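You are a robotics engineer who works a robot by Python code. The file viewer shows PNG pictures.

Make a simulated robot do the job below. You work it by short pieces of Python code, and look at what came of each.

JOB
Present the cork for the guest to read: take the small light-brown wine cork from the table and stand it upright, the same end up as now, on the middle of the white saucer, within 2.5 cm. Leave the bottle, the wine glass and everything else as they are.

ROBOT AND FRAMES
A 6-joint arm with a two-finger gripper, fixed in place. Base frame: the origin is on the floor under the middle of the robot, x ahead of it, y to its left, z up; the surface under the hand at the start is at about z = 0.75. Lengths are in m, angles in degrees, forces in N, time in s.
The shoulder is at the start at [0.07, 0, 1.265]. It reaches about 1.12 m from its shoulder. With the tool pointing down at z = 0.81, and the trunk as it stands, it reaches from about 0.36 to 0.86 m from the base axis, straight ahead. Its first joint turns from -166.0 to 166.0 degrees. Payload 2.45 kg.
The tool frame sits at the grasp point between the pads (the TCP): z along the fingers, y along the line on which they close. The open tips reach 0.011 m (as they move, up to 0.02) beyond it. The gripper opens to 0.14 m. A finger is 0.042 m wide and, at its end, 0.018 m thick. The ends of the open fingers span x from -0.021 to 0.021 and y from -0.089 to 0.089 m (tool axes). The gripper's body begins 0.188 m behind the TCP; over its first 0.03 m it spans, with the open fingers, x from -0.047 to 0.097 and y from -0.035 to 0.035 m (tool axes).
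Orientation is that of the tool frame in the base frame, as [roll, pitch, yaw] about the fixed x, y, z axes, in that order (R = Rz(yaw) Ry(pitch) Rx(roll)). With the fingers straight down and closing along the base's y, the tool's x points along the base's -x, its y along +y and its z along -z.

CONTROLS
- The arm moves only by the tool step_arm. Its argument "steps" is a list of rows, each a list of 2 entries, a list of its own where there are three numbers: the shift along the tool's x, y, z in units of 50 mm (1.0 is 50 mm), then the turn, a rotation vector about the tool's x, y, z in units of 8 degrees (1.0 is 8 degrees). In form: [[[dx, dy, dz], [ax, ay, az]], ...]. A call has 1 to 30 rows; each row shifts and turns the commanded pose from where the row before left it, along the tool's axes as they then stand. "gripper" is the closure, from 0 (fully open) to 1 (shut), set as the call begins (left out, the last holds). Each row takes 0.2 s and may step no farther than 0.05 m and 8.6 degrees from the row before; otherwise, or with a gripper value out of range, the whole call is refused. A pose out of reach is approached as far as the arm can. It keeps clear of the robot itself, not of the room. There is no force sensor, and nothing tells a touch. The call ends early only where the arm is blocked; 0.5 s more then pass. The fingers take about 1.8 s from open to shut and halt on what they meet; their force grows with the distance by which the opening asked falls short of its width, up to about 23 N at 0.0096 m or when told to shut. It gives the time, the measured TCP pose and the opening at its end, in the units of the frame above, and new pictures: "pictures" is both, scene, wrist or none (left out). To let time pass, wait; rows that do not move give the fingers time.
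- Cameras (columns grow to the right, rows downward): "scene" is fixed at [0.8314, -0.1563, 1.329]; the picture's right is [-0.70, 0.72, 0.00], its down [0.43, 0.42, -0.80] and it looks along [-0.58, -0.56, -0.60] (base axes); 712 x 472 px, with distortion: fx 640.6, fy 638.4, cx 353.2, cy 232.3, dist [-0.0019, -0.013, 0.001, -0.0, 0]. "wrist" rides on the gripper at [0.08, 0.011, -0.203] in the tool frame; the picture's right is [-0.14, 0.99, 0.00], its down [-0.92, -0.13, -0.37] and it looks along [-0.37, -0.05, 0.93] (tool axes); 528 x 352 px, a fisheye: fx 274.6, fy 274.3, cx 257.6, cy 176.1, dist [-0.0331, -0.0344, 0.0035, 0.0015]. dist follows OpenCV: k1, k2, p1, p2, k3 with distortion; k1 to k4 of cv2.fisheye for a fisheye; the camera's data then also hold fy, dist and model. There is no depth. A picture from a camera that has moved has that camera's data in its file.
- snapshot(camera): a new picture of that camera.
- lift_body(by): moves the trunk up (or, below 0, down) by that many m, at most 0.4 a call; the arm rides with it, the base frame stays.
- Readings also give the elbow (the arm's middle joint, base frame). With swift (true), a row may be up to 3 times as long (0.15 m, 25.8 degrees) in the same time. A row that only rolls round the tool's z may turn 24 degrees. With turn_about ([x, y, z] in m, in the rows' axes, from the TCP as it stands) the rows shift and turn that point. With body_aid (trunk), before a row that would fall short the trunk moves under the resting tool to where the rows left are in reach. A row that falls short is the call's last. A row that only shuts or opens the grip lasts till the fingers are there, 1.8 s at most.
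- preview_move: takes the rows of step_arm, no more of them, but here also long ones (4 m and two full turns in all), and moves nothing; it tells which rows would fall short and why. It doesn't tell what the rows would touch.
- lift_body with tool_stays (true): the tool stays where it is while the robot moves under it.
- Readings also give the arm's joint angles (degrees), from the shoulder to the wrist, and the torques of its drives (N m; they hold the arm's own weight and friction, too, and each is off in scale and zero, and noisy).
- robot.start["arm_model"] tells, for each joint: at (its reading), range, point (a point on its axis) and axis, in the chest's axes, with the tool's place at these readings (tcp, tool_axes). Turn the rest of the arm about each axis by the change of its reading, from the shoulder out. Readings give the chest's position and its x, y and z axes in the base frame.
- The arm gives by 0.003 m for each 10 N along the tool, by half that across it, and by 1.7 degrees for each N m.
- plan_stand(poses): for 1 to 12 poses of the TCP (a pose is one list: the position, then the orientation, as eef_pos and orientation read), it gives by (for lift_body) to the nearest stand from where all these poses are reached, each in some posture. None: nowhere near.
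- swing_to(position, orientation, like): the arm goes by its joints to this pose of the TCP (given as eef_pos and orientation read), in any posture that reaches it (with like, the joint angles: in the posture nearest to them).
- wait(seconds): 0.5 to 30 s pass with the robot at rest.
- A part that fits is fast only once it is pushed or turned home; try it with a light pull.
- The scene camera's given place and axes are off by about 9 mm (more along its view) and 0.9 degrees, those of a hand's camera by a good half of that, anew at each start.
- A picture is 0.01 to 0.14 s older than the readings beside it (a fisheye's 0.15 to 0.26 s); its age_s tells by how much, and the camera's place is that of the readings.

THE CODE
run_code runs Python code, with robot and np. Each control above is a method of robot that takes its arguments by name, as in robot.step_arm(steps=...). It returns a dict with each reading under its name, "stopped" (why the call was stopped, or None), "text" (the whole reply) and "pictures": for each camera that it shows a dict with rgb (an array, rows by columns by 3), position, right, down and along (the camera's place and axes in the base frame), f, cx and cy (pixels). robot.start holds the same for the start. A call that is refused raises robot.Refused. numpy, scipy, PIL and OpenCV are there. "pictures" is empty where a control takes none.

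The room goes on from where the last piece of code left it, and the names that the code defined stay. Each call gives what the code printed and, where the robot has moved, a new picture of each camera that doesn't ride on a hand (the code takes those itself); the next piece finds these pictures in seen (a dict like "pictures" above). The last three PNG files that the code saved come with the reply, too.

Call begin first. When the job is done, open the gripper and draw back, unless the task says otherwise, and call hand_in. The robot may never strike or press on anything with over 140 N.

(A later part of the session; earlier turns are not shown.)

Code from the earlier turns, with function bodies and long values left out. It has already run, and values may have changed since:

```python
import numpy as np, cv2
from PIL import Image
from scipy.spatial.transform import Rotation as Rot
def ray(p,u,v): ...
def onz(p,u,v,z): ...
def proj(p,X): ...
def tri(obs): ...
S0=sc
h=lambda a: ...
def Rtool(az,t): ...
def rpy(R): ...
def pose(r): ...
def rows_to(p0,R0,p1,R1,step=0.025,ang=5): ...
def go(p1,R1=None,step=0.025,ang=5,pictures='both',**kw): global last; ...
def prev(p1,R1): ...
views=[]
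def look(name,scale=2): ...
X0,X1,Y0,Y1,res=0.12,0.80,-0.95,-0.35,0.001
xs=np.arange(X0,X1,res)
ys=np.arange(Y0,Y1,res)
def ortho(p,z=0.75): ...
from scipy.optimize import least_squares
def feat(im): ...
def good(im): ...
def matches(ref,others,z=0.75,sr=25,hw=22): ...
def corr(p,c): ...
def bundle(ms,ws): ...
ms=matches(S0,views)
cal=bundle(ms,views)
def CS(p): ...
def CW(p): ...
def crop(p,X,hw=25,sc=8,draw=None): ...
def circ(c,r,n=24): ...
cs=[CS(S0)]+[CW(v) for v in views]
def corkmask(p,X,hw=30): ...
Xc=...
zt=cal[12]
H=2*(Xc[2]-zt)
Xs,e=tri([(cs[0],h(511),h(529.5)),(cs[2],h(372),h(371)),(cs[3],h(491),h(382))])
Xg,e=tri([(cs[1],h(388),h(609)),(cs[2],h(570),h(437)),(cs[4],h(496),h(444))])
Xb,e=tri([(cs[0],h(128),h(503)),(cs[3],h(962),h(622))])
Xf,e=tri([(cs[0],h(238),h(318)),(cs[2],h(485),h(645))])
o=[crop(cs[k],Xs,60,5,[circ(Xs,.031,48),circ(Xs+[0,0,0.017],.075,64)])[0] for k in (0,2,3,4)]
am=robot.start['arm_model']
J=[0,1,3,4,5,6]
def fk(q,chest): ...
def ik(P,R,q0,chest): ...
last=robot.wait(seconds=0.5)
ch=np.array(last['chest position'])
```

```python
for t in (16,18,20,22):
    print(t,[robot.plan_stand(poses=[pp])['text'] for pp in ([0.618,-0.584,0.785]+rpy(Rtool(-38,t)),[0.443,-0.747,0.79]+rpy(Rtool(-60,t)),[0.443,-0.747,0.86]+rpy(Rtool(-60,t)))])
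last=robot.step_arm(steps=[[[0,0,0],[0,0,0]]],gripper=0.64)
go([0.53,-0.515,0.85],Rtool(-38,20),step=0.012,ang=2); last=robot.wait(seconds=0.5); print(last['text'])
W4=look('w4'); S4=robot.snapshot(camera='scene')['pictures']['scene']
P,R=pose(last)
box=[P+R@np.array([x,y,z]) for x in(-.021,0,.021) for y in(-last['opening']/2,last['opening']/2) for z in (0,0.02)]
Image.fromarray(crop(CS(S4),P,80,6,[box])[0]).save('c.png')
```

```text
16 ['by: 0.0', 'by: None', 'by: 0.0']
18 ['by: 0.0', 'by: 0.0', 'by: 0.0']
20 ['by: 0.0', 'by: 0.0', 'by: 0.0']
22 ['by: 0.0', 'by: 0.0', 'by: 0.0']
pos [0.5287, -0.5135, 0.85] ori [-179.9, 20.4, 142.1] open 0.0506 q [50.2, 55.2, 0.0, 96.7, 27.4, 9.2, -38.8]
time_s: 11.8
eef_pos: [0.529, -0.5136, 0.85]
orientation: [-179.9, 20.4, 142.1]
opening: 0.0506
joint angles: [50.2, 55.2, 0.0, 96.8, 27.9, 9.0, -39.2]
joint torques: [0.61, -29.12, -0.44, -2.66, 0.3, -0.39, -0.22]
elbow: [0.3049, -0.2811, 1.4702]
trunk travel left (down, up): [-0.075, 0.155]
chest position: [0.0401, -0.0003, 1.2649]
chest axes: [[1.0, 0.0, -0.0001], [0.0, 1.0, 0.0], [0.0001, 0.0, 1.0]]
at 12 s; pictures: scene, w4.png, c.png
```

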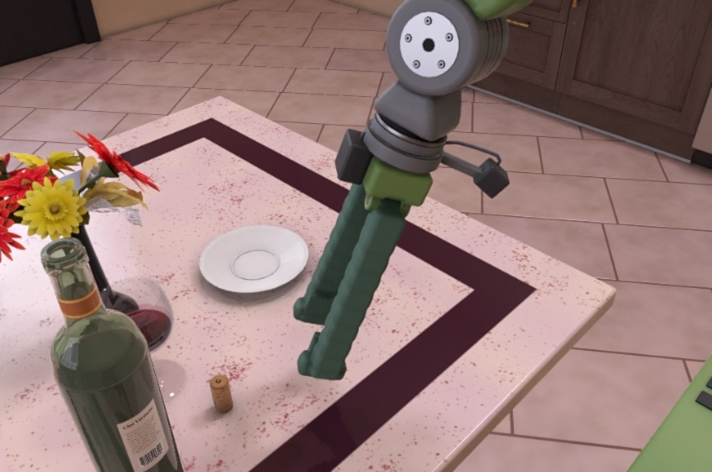

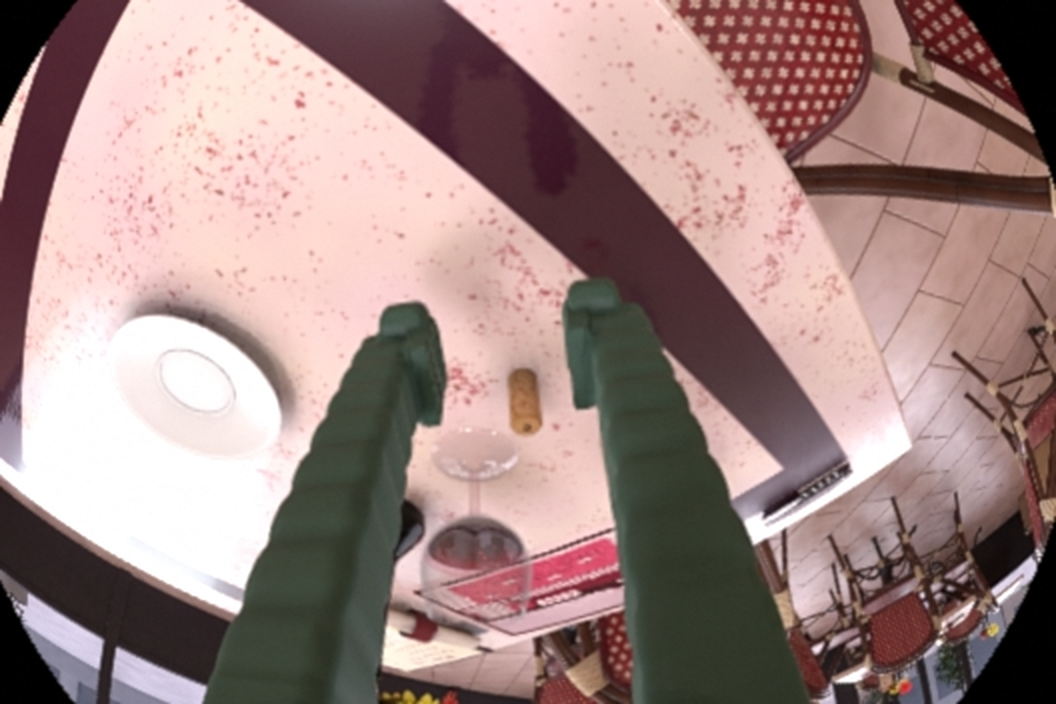

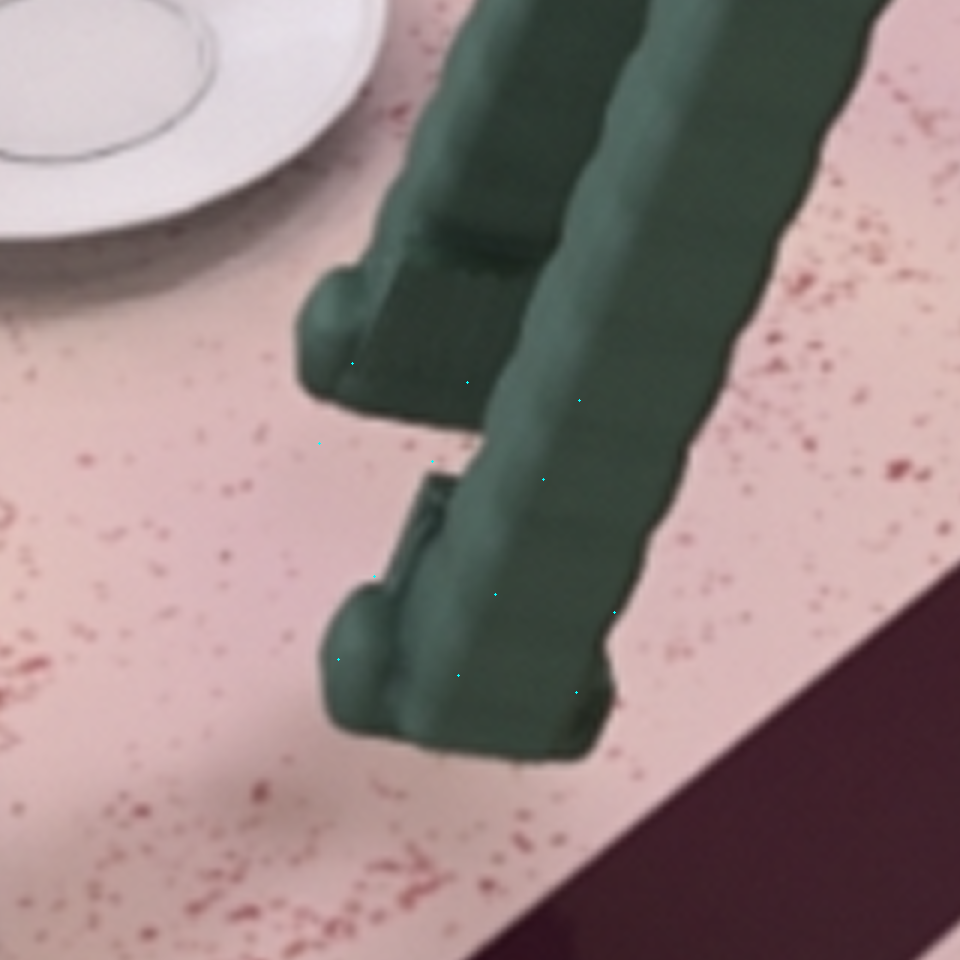

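```python
Rg=Rtool(-38,20)
fw=np.array([np.cos(np.radians(-38)),np.sin(np.radians(-38)),0])
G=np.array([0.618,-0.584,0.7845])
go(G-Rg[:,2]*0.055,Rg,step=0.01,ang=2); last=robot.wait(seconds=0.5)
W5=look('w5'); S5=robot.snapshot(camera='scene')['pictures']['scene']
ms=matches(S0,views); cal=bundle(ms,views)
cs=[CS(S0)]+[CW(v) for v in views]
zt=cal[12]
Xc,e=tri([(cs[0],h(444),h(789)),(cs[1],h(443),h(603)),(cs[2],h(615),h(392)),(cs[3],h(777),h(335)),(cs[4],h(545),h(407)),(cs[5],h(525),h(401))]); print(Xc,e)
P,R=pose(last); op=last['opening']
box=[P+R@np.array([x,y,z]) for x in(-.021,0,.021) for y in(-op/2,op/2) for z in (-0.025,0,0.01,0.02)]
H=0.044
ck=[circ([Xc[0],Xc[1],zt],.0105),circ([Xc[0],Xc[1],zt+H],.0105)]
Image.fromarray(np.hstack([crop(CW(W5),P,60,6,[box]+ck)[0],crop(CS(S5),P,60,6,[box]+ck)[0]])).save('c.png')
print(R.T@(Xc-P))
```

```text
pos [0.6027, -0.5735, 0.8339] ori [-179.9, 19.7, 142.2] open 0.0506 q [48.6, 65.6, 0.0, 73.7, 9.9, 21.6, -19.2]
n [166, 122, 128, 101, 97, 67, 65] rms 2.9729581395856157 med 0.25650013382019665
scene [-0.0051  0.0032  0.0039] [-0.05 -0.76  0.34]
wrist [ 0.0027  0.0014 -0.0006] [ 0.05  0.51 -0.32] sd [0.0015 0.0017 0.0023] [0.07 0.09 0.1 ]
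z 0.7517522605394105 0.0028949394361291606
[ 0.61859092 -0.58294412  0.77387154] [array([-0.3, -0.3]), array([-0. , -0.1]), array([-0.2, -0. ]), array([0.3, 0. ]), array([ 0.2, -0.1]), array([-0.2, -0.2])]
[0.00298033 0.00250882 0.06290262]
at 15 s; pictures: scene, w5.png, c.png
```

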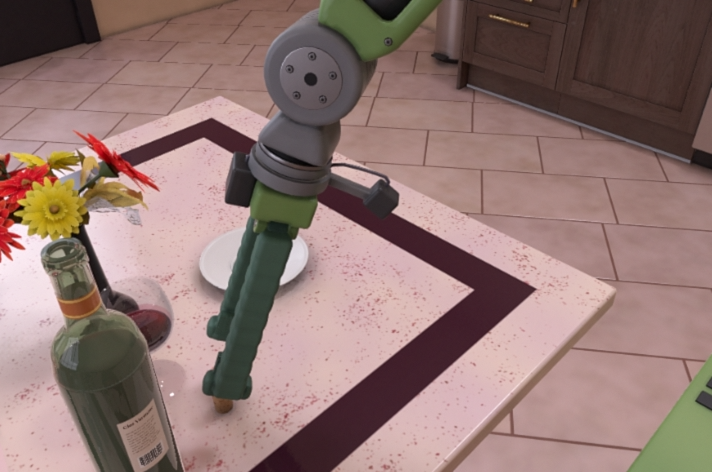

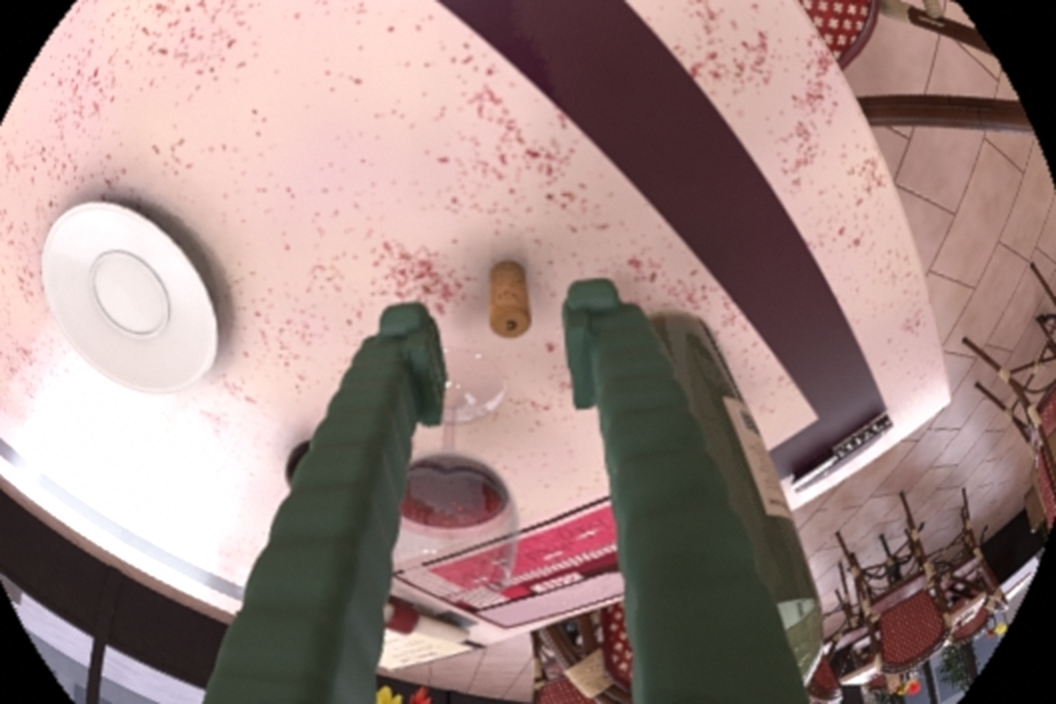

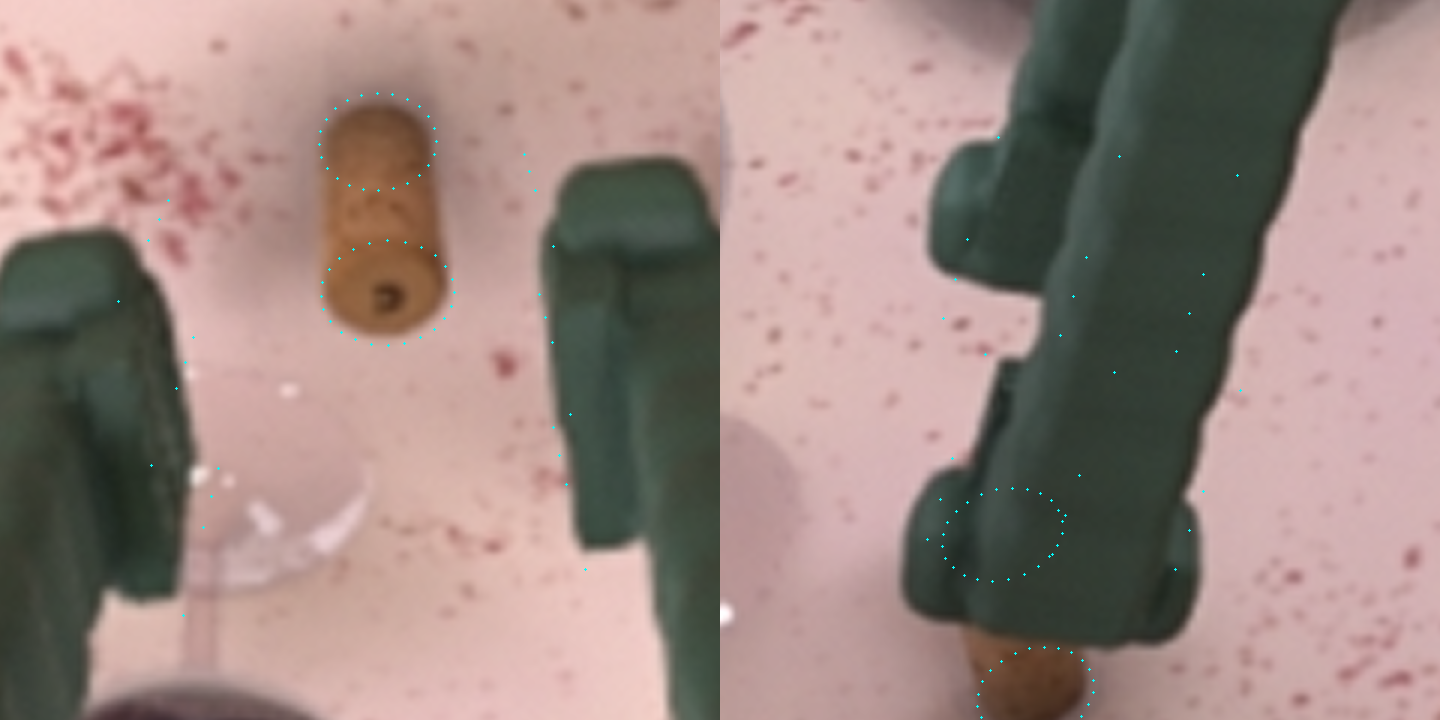

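```python
G=np.array([Xc[0],Xc[1],0.7835])+Rg[:,1]*0.0005
go(G-Rg[:,2]*0.03,Rg,step=0.008,ang=2,pictures='none'); last=robot.wait(seconds=0.5)
go(G,Rg,step=0.005,ang=2,pictures='none'); last=robot.wait(seconds=0.5); print(last['text'])
W6=look('w6'); S6=robot.snapshot(camera='scene')['pictures']['scene']
P,R=pose(last); op=last['opening']
box=[P+R@np.array([x,y,z]) for x in(-.021,0,.021) for y in(-op/2,op/2) for z in (-0.025,0,0.01,0.02)]
Image.fromarray(np.hstack([crop(CW(W6),P,60,6,[box]+ck)[0],crop(CS(S6),P,60,6,[box]+ck)[0]])).save('c.png')
print(R.T@(np.array([Xc[0],Xc[1],P[2]])-P))
```

```text
pos [0.6121, -0.5773, 0.8115] ori [180.0, 20.0, 142.1] open 0.0506 q [48.2, 68.9, 0.0, 70.2, 9.6, 21.5, -18.7]
pos [0.6182, -0.5824, 0.7838] ori [180.0, 19.8, 141.6] open 0.0506 q [48.0, 73.0, 0.0, 65.8, 8.8, 21.8, -17.2]
time_s: 18.4
eef_pos: [0.6182, -0.5826, 0.7838]
orientation: [180.0, 19.9, 141.6]
opening: 0.0506
joint angles: [48.0, 73.0, 0.0, 65.9, 8.8, 21.7, -17.3]
joint torques: [0.57, -33.72, -0.33, -4.75, 0.27, -0.44, -0.18]
elbow: [0.3428, -0.3076, 1.3487]
trunk travel left (down, up): [-0.075, 0.155]
chest position: [0.04, -0.0003, 1.2649]
chest axes: [[1.0, 0.0, 0.0], [0.0, 1.0, 0.0], [0.0, 0.0, 1.0]]
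[-4.89054914e-04 -2.68691377e-05  1.77035407e-04]
at 18 s; pictures: scene, w6.png, c.png
```

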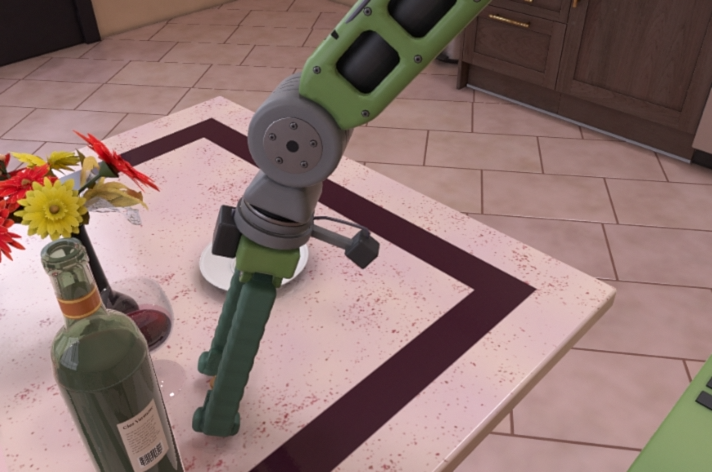

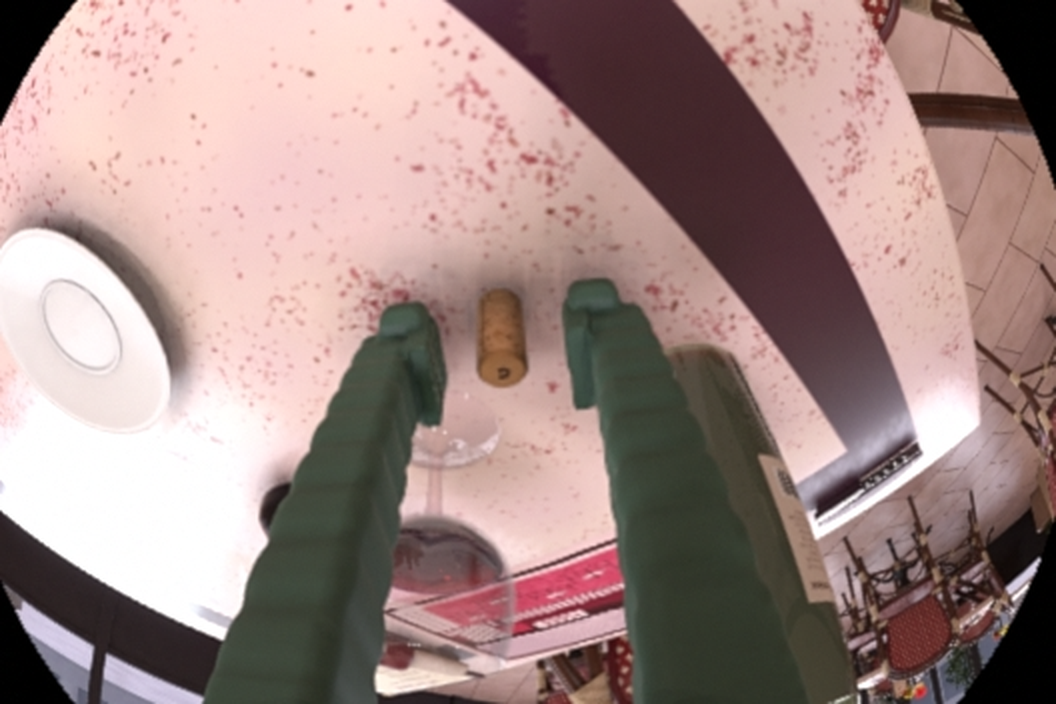

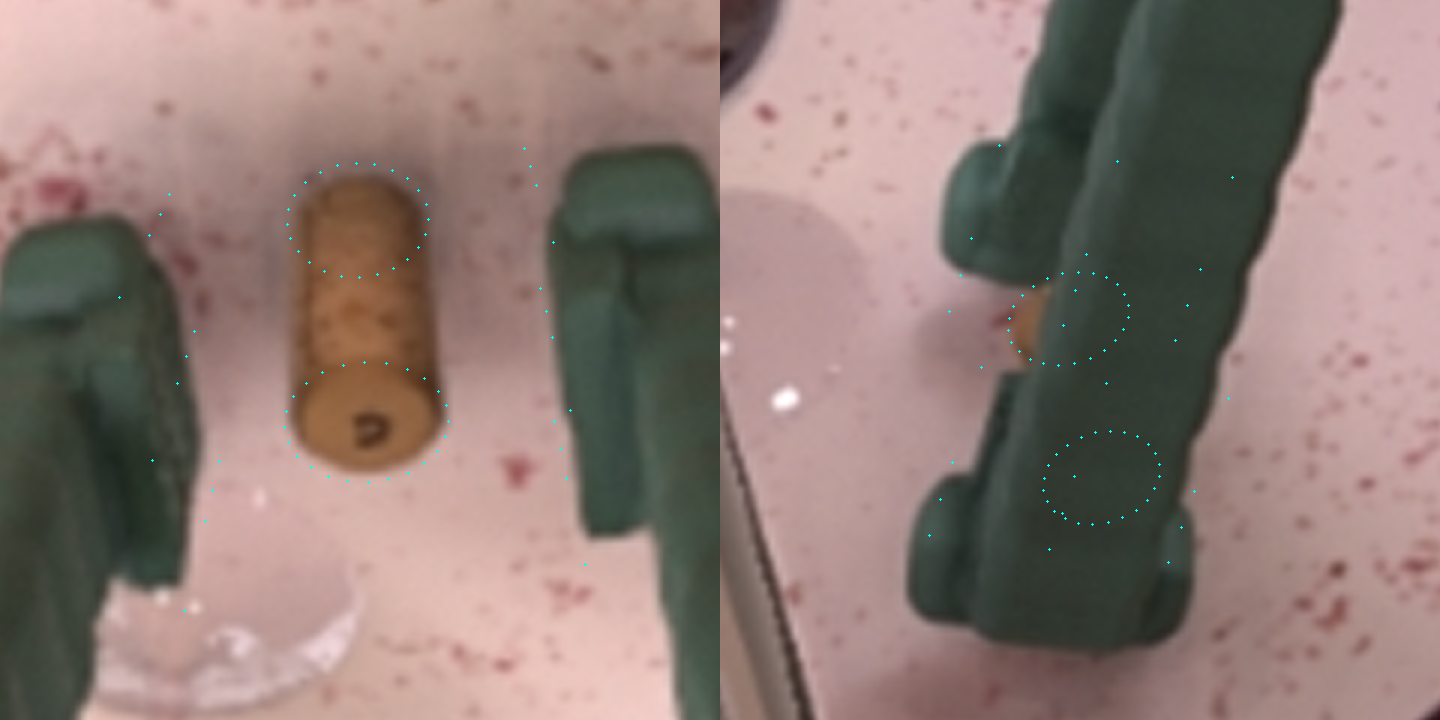

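```python
Z=[[[0,0,0],[0,0,0]]]
last=robot.step_arm(steps=Z*3,gripper=0.81); print(last['opening'])
last=robot.step_arm(steps=Z*5,gripper=0.905); print(last['opening'])
last=robot.wait(seconds=0.6); print(last['text'])
W7=look('w7'); S7=robot.snapshot(camera='scene')['pictures']['scene']
Pg,Rgm=pose(last)
Image.fromarray(np.hstack([crop(CW(W7),Pg,60,6,ck)[0],crop(CS(S7),Pg,60,6,ck)[0]])).save('c.png')
```

```text
0.0269
0.0202
time_s: 21.9
eef_pos: [0.6182, -0.5826, 0.7838]
orientation: [180.0, 19.9, 141.6]
opening: 0.0202
joint angles: [48.0, 73.0, 0.0, 65.9, 8.8, 21.7, -17.3]
joint torques: [0.47, -33.57, -0.44, -4.75, 0.32, -0.43, -0.16]
elbow: [0.3428, -0.3076, 1.3487]
trunk travel left (down, up): [-0.075, 0.155]
chest position: [0.04, -0.0003, 1.2649]
chest axes: [[1.0, 0.0, 0.0], [0.0, 1.0, 0.0], [0.0, 0.0, 1.0]]
at 22 s; pictures: scene, w7.png, c.png
```

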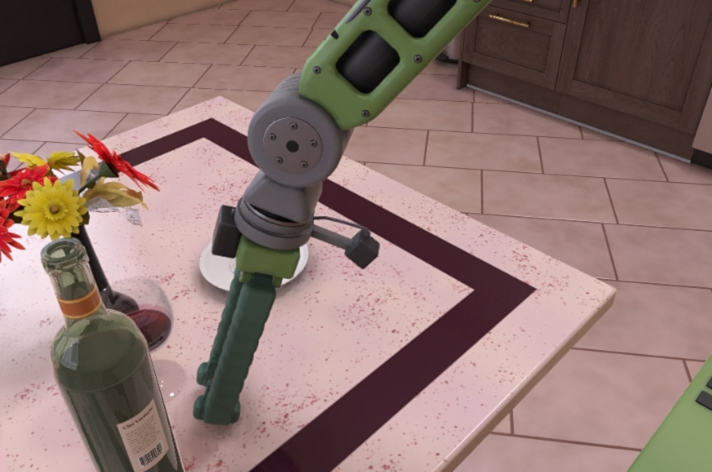

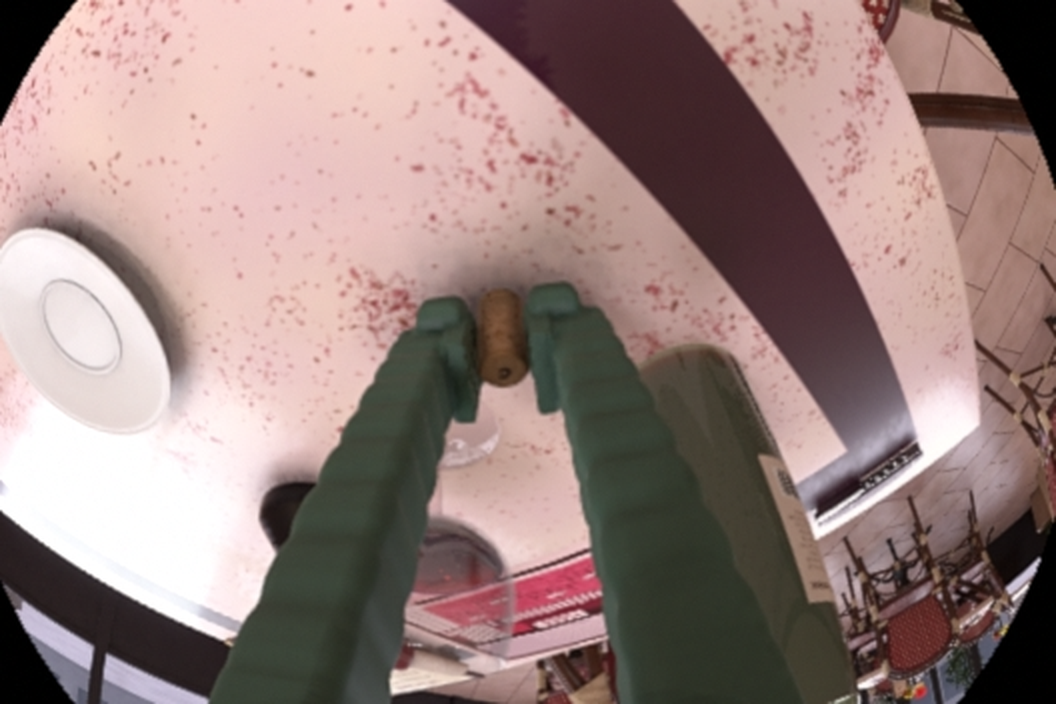

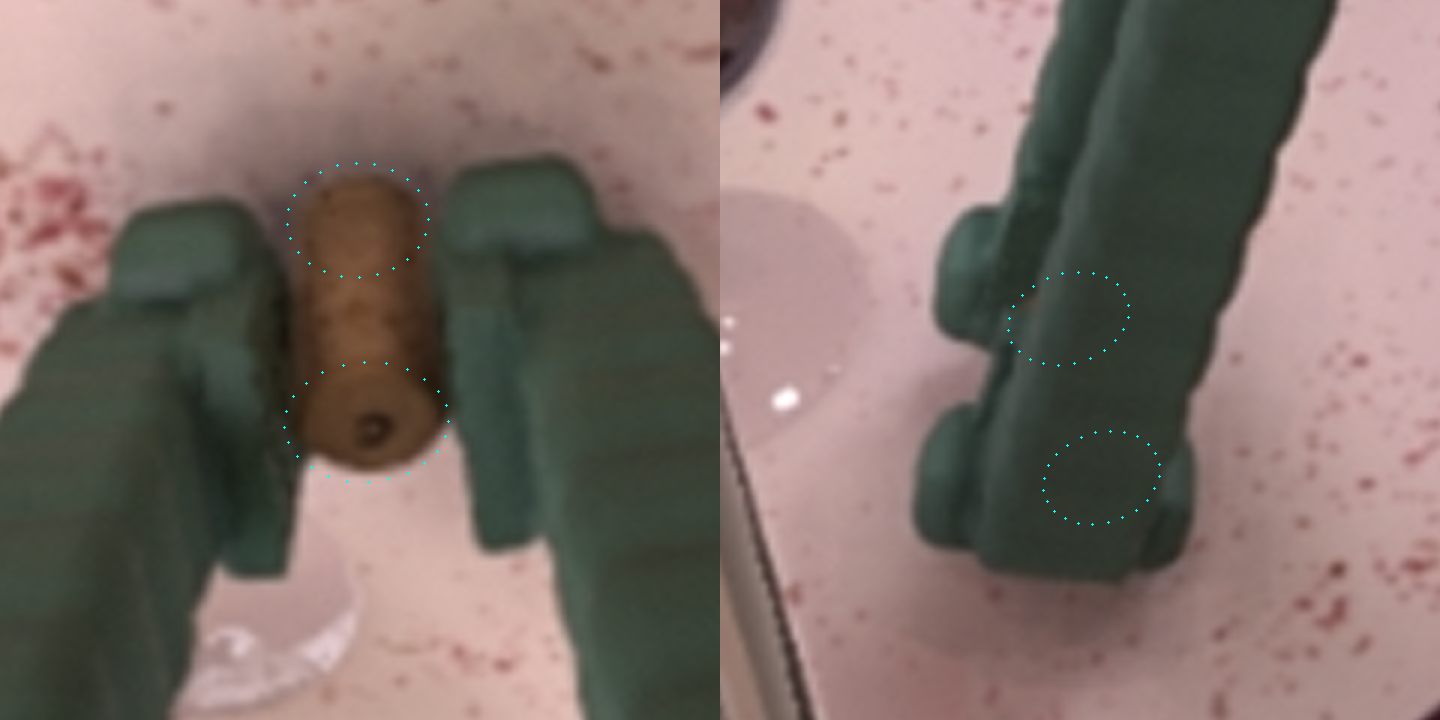

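```python
go(Pg+[0,0,0.02]-fw*0.004,Rg,step=0.005,pictures='none')
go([0.555,-0.555,0.84],Rg,step=0.012,pictures='none'); last=robot.wait(seconds=0.5)
W8=look('w8')
P,R=pose(last)
Image.fromarray(np.hstack([crop(CW(W7),Pg,40,8)[0],crop(CW(W8),P,40,8)[0]])).save('c.png')
print(last['opening'])
prev([0.443,-0.747,0.83],Rtool(-55,20))
```

```text
pos [0.6156, -0.5808, 0.8026] ori [179.8, 19.5, 142.2] open 0.0202 q [48.2, 70.5, 0.0, 67.9, 9.0, 22.6, -18.0]
pos [0.5557, -0.5532, 0.841] ori [180.0, 19.9, 142.2] open 0.0202 q [50.7, 60.1, 0.0, 85.7, 16.4, 15.4, -27.9]
0.0202
every row is in reach
at 26 s; pictures: scene, w8.png, c.png
```

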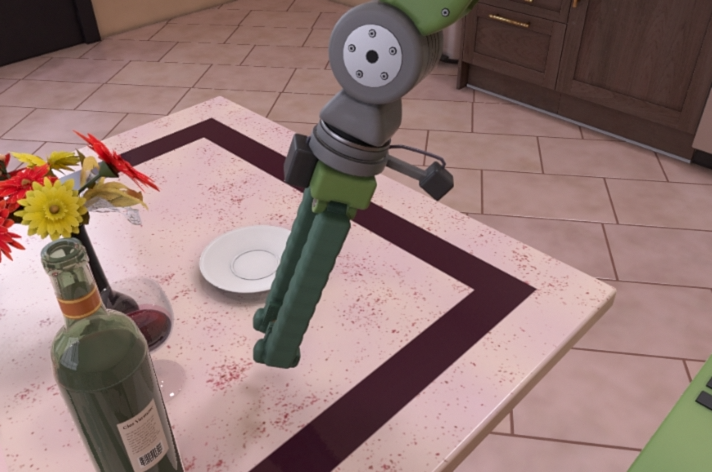

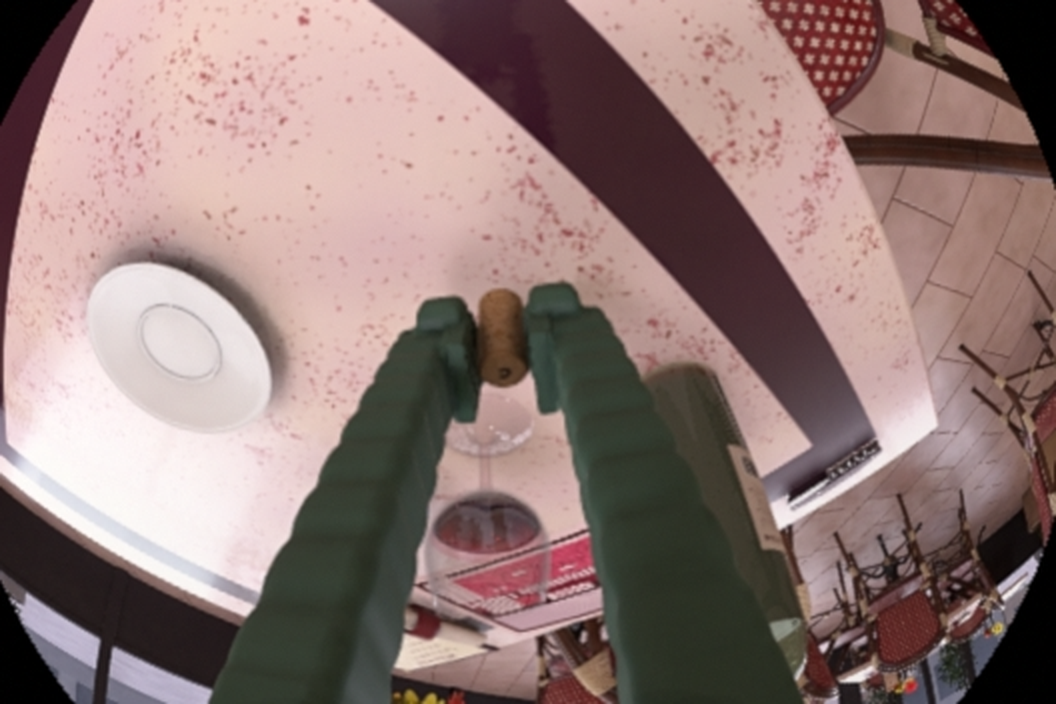

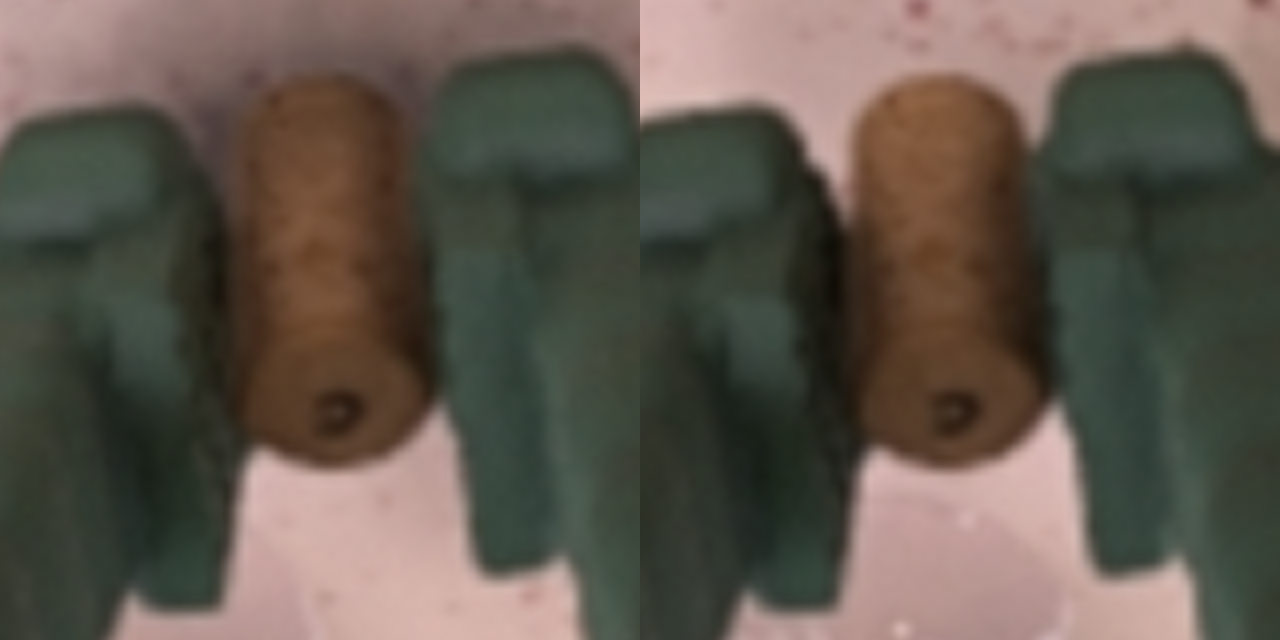

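```python
Rp=Rtool(-55,20)
go([0.47,-0.65,0.84],Rtool(-48,20),step=0.015,ang=2,pictures='none'); last=robot.wait(seconds=0.5)
W9=look('w9')
go([0.443,-0.747,0.825],Rp,step=0.012,ang=2,pictures='none'); last=robot.wait(seconds=0.5)
W10=look('w10'); S10=robot.snapshot(camera='scene')['pictures']['scene']
ms=matches(S0,views); cal=bundle(ms,views)
cs=[CS(S0)]+[CW(v) for v in views]; zt=cal[12]
from scipy.ndimage import map_coordinates
def ringpts(p,c,r,w=0.005):
    g=cv2.GaussianBlur(p['rgb'].astype(np.float32).mean(2),(0,0),0.6); out=[]
    for a in np.linspace(0,2*np.pi,72,endpoint=False):
        rr=np.linspace(r-w,r+w,41); uv=proj(p,c+np.outer(rr,[np.cos(a),np.sin(a),0]))
        if uv.min()<2 or uv[:,0].max()>g.shape[1]-3 or uv[:,1].max()>g.shape[0]-3: continue
        v=map_coordinates(g,[uv[:,1],uv[:,0]],order=3)
        if v.min()<130: continue
        v=v-np.linspace(v[0],v[-1],41); i=v.argmin()
        if v[i]<-4 and 3<i<37: out.append(uv[i])
    return out
c0=np.array([0.4435,-0.747,0.757])
rp=[ringpts(q,c0,0.032) for q in cs]; print([len(a) for a in rp])
rays=[np.array([ray(q,*uv) for uv in a]) for q,a in zip(cs,rp)]
def f(x,use):
    r=[]
    for k in use:
        q,d=cs[k],rays[k]
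        if len(d)<10: continue
        X=q['position']+d*((x[2]-q['position'][2])/d[:,2])[:,None]
        r.append(np.hypot(X[:,0]-x[0],X[:,1]-x[1])-x[3])
    return np.concatenate(r)*1000
for use in (range(len(cs)),range(1,len(cs))):
    s=least_squares(f,[*c0,0.032],args=(use,),loss='soft_l1',f_scale=0.5,x_scale=0.001); print(s.x.round(4),'above table',round(s.x[2]-zt,4),np.median(abs(s.fun)))
    if use[0]==0: ring=s.x
Image.fromarray(np.hstack([crop(CW(W10),ring[:3],70,5,[circ(ring[:3],ring[3],48)])[0],crop(CS(S10),ring[:3],70,5,[circ(ring[:3],ring[3],48)])[0]])).save('c.png')
```

```text
pos [0.4677, -0.6501, 0.8407] ori [-180.0, 19.9, 131.8] open 0.0202 q [60.2, 62.6, 0.0, 79.5, 12.8, 18.7, -23.5]
pos [0.4436, -0.7458, 0.8252] ori [-179.7, 20.6, 125.1] open 0.0202 q [64.6, 73.0, 0.0, 58.4, 6.7, 28.5, -15.1]
n [168, 122, 128, 101, 97, 67, 65, 30, 38, 89, 99, 65] rms 3.1129644580269336 med 0.2773837909283827
scene [-0.0042  0.005   0.0057] [-0.03 -0.87  0.28]
wrist [ 0.001  -0.0001  0.0012] [ 0.03  0.56 -0.39] sd [0.0013 0.0015 0.0021] [0.05 0.07 0.08]
z 0.7486613835862389 0.0025194543334678943
[72, 0, 53, 71, 37, 72, 72, 72, 72, 72, 43, 46]
[ 0.4431 -0.7491  0.7548  0.0322] above table 0.0061 0.5324812740988283
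[ 0.4431 -0.7489  0.7549  0.0322] above table 0.0063 0.535591346549704
at 31 s; pictures: scene, w9.png, w10.png, c.png
```

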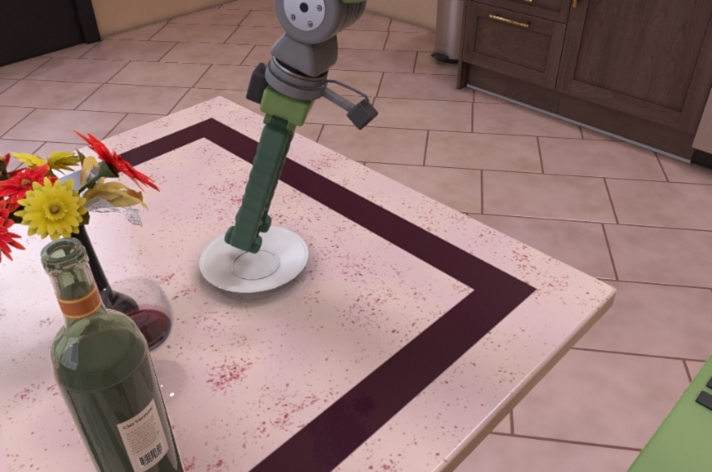

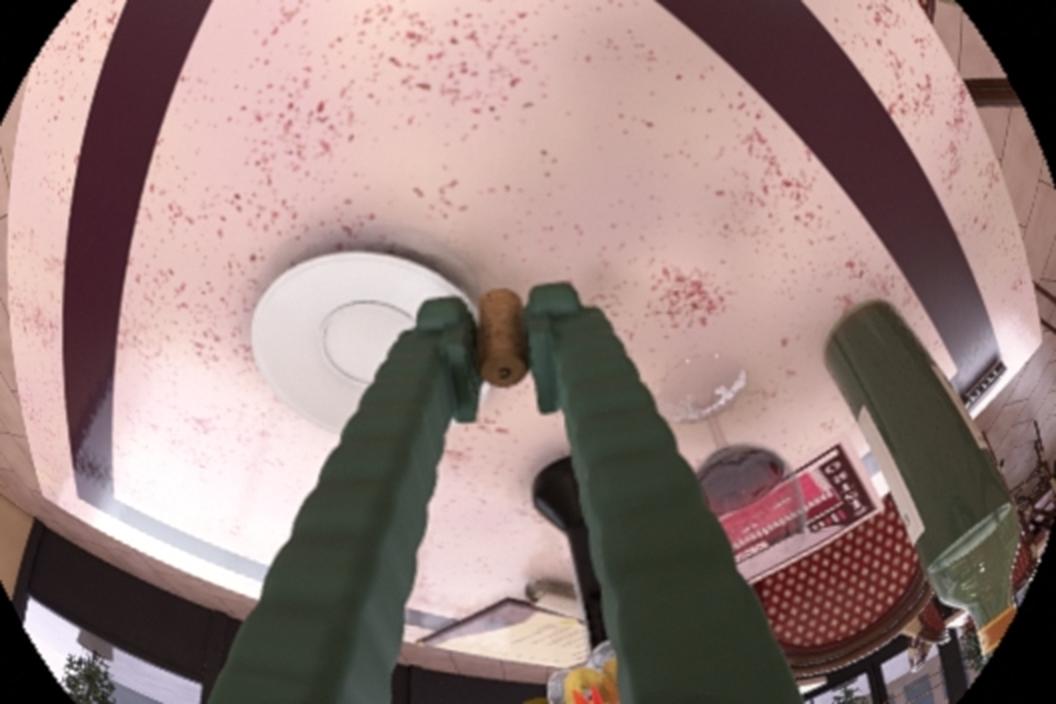

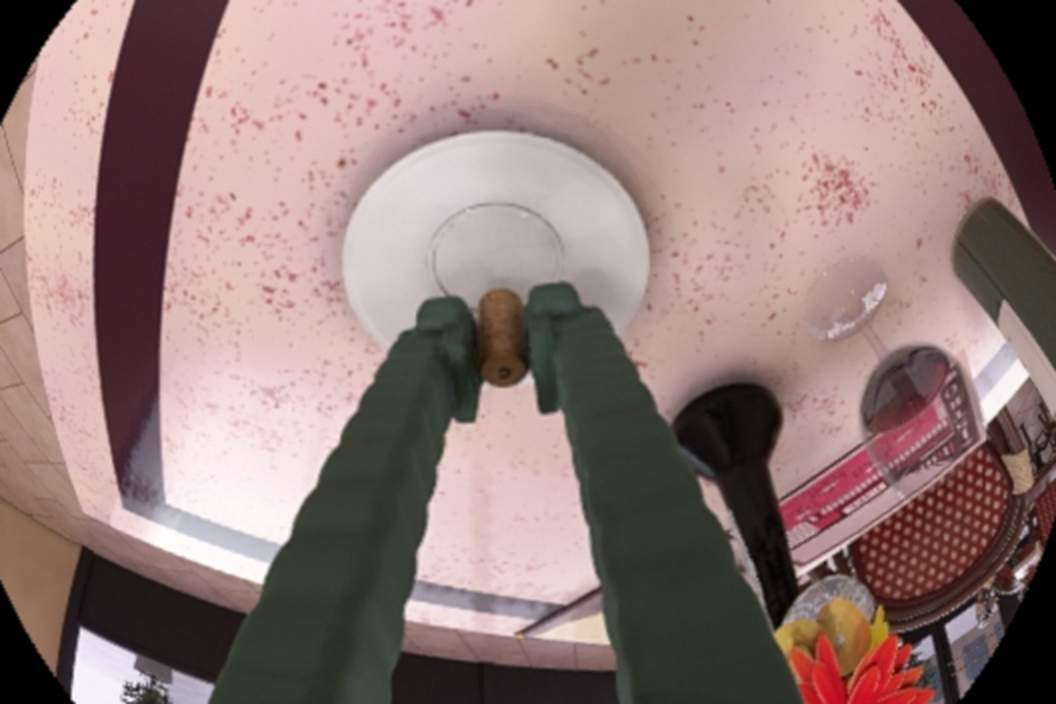

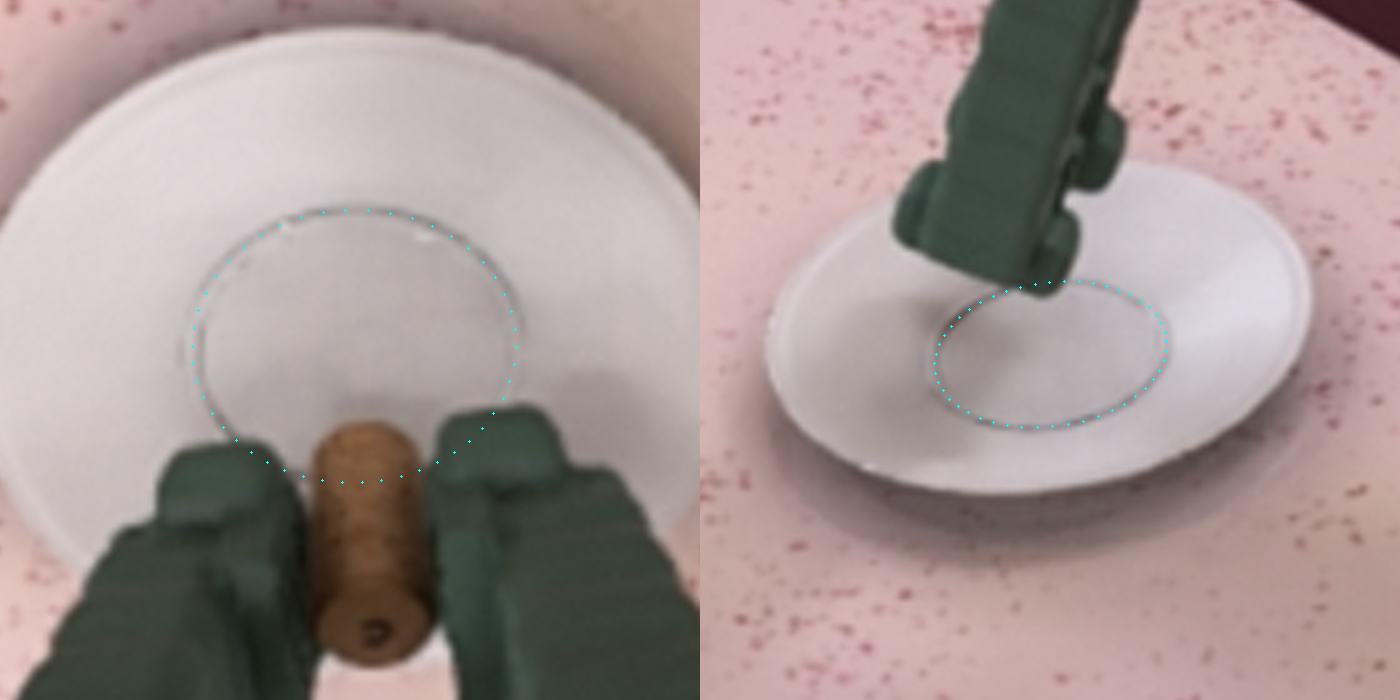

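```python
Rp=Rot.from_euler('z',-17,degrees=True).as_matrix()@Rgm
T=np.array([0.443,-0.7478,0.0])
go(T+[0,0,0.803],Rp,step=0.005,pictures='none'); last=robot.wait(seconds=0.5)
go(T+[0,0,0.7945],Rp,step=0.003,pictures='none'); last=robot.wait(seconds=0.5)
def tq():
    global last
    a=[]
    for i in range(2):
        last=robot.wait(seconds=0.5); a.append(last['joint torques'])
    return np.mean(a,0).round(2)
def dz(d):
    global last
    P,R=pose(last); last=robot.step_arm(steps=[[(R.T@np.array([0,0,d])/0.05).tolist(),[0,0,0]]])
t0=tq(); print(last['eef_pos'],last['orientation'],t0)
for i in range(5):
    dz(-0.001); t=tq(); print(last['eef_pos'],last['orientation'],t,last['opening'])
    if t[1]-t0[1]>1.5 or last['eef_pos'][2]<0.7895: break
W11=look('w11'); S11=robot.snapshot(camera='scene')['pictures']['scene']
Image.fromarray(np.hstack([crop(CW(W11),ring[:3],50,7)[0],crop(CS(S11),ring[:3],50,7)[0]])).save('c.png')
```

```text
pos [0.4451, -0.7495, 0.8038] ori [179.8, 19.8, 124.5] open 0.0202 q [64.7, 76.1, 0.0, 54.8, 6.7, 29.6, -14.5]
pos [0.4419, -0.7469, 0.7935] ori [179.8, 19.9, 124.5] open 0.0202 q [64.8, 76.9, 0.0, 55.0, 7.0, 28.7, -15.0]
[0.442, -0.7468, 0.794] [179.8, 19.9, 124.5] [  0.52 -34.47  -0.38  -5.52   0.3   -0.46  -0.18]
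[0.4423, -0.7473, 0.7935] [179.8, 19.8, 124.5] [  0.56 -34.43  -0.36  -5.48   0.32  -0.46  -0.16] 0.0202
[0.4416, -0.7462, 0.7924] [179.8, 19.9, 124.5] [  0.46 -34.56  -0.42  -5.58   0.3   -0.46  -0.16] 0.0202
[0.4415, -0.7473, 0.7909] [179.8, 19.9, 124.5] [  0.52 -34.65  -0.36  -5.58   0.28  -0.46  -0.18] 0.0202
[0.4415, -0.7473, 0.7903] [179.8, 19.9, 124.5] [  0.66 -33.58  -0.44  -5.04   0.28  -0.36  -0.18] 0.0202
[0.4415, -0.7473, 0.7902] [179.8, 19.9, 124.5] [  0.76 -32.67  -0.41  -4.25   0.27  -0.17  -0.2 ] 0.0202
at 43 s; pictures: scene, w11.png, c.png
```

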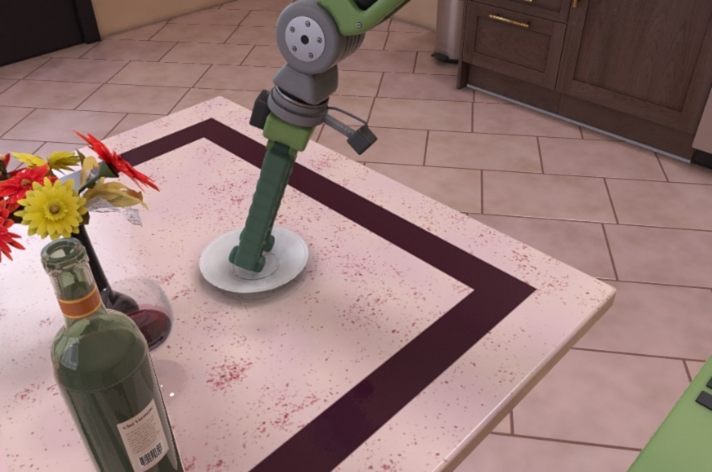

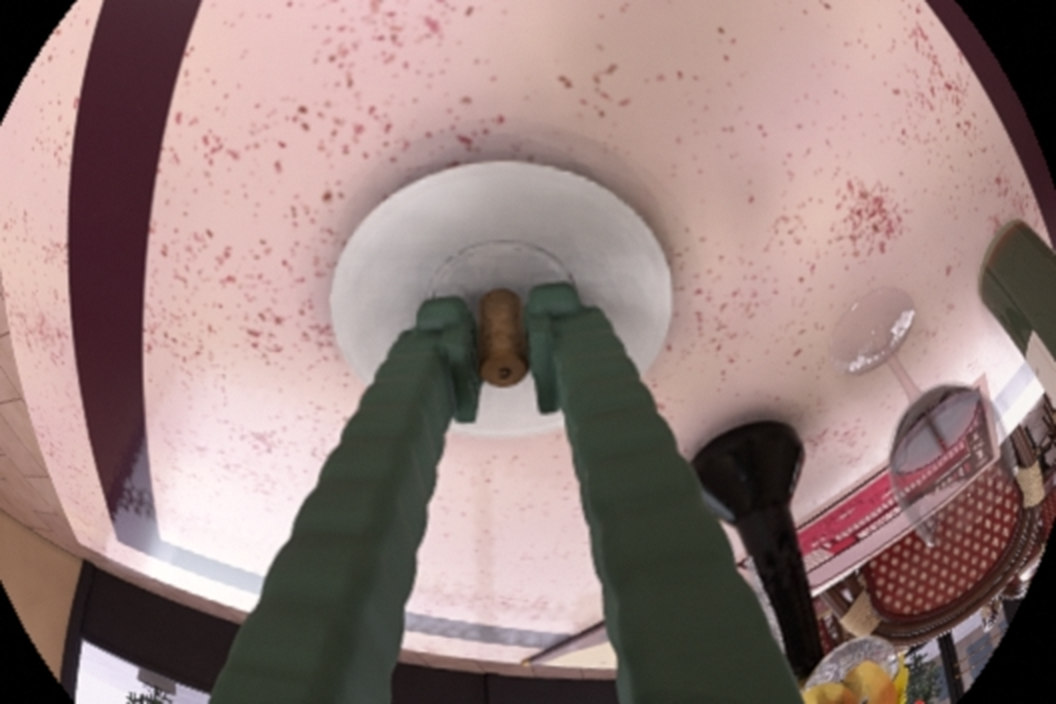

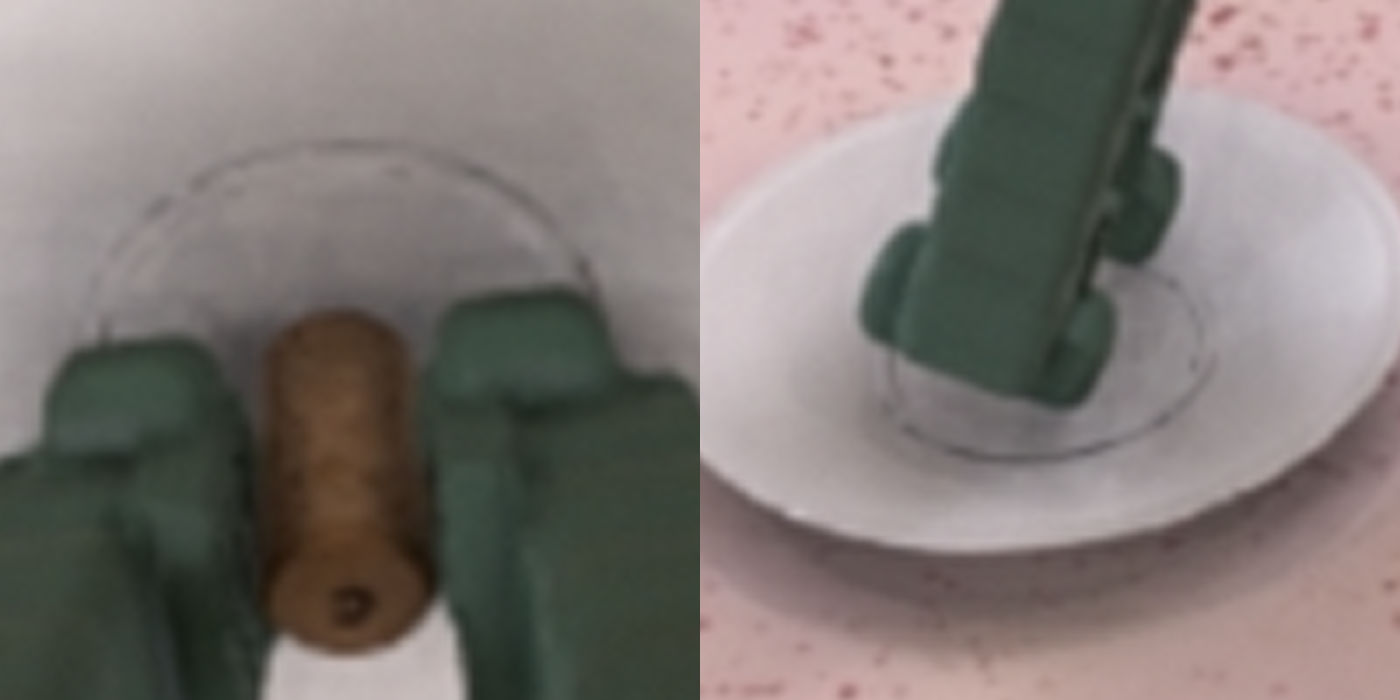

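```python
last=robot.step_arm(steps=Z*4,gripper=0.825); last=robot.wait(seconds=0.6); print(last['opening'],last['eef_pos'])
last=robot.step_arm(steps=Z*4,gripper=0.70); last=robot.wait(seconds=0.8); print(last['opening'],last['eef_pos'],last['joint torques'])
W12=look('w12'); S12=robot.snapshot(camera='scene')['pictures']['scene']
Image.fromarray(np.hstack([crop(CW(W12),ring[:3],50,7)[0],crop(CS(S12),ring[:3],50,7)[0]])).save('c.png')
```

```text
0.0242 [0.4406, -0.7467, 0.7893]
0.0418 [0.4406, -0.7467, 0.7893] [0.56, -34.56, -0.29, -5.39, 0.28, -0.47, -0.14]
at 47 s; pictures: scene, w12.png, c.png
```

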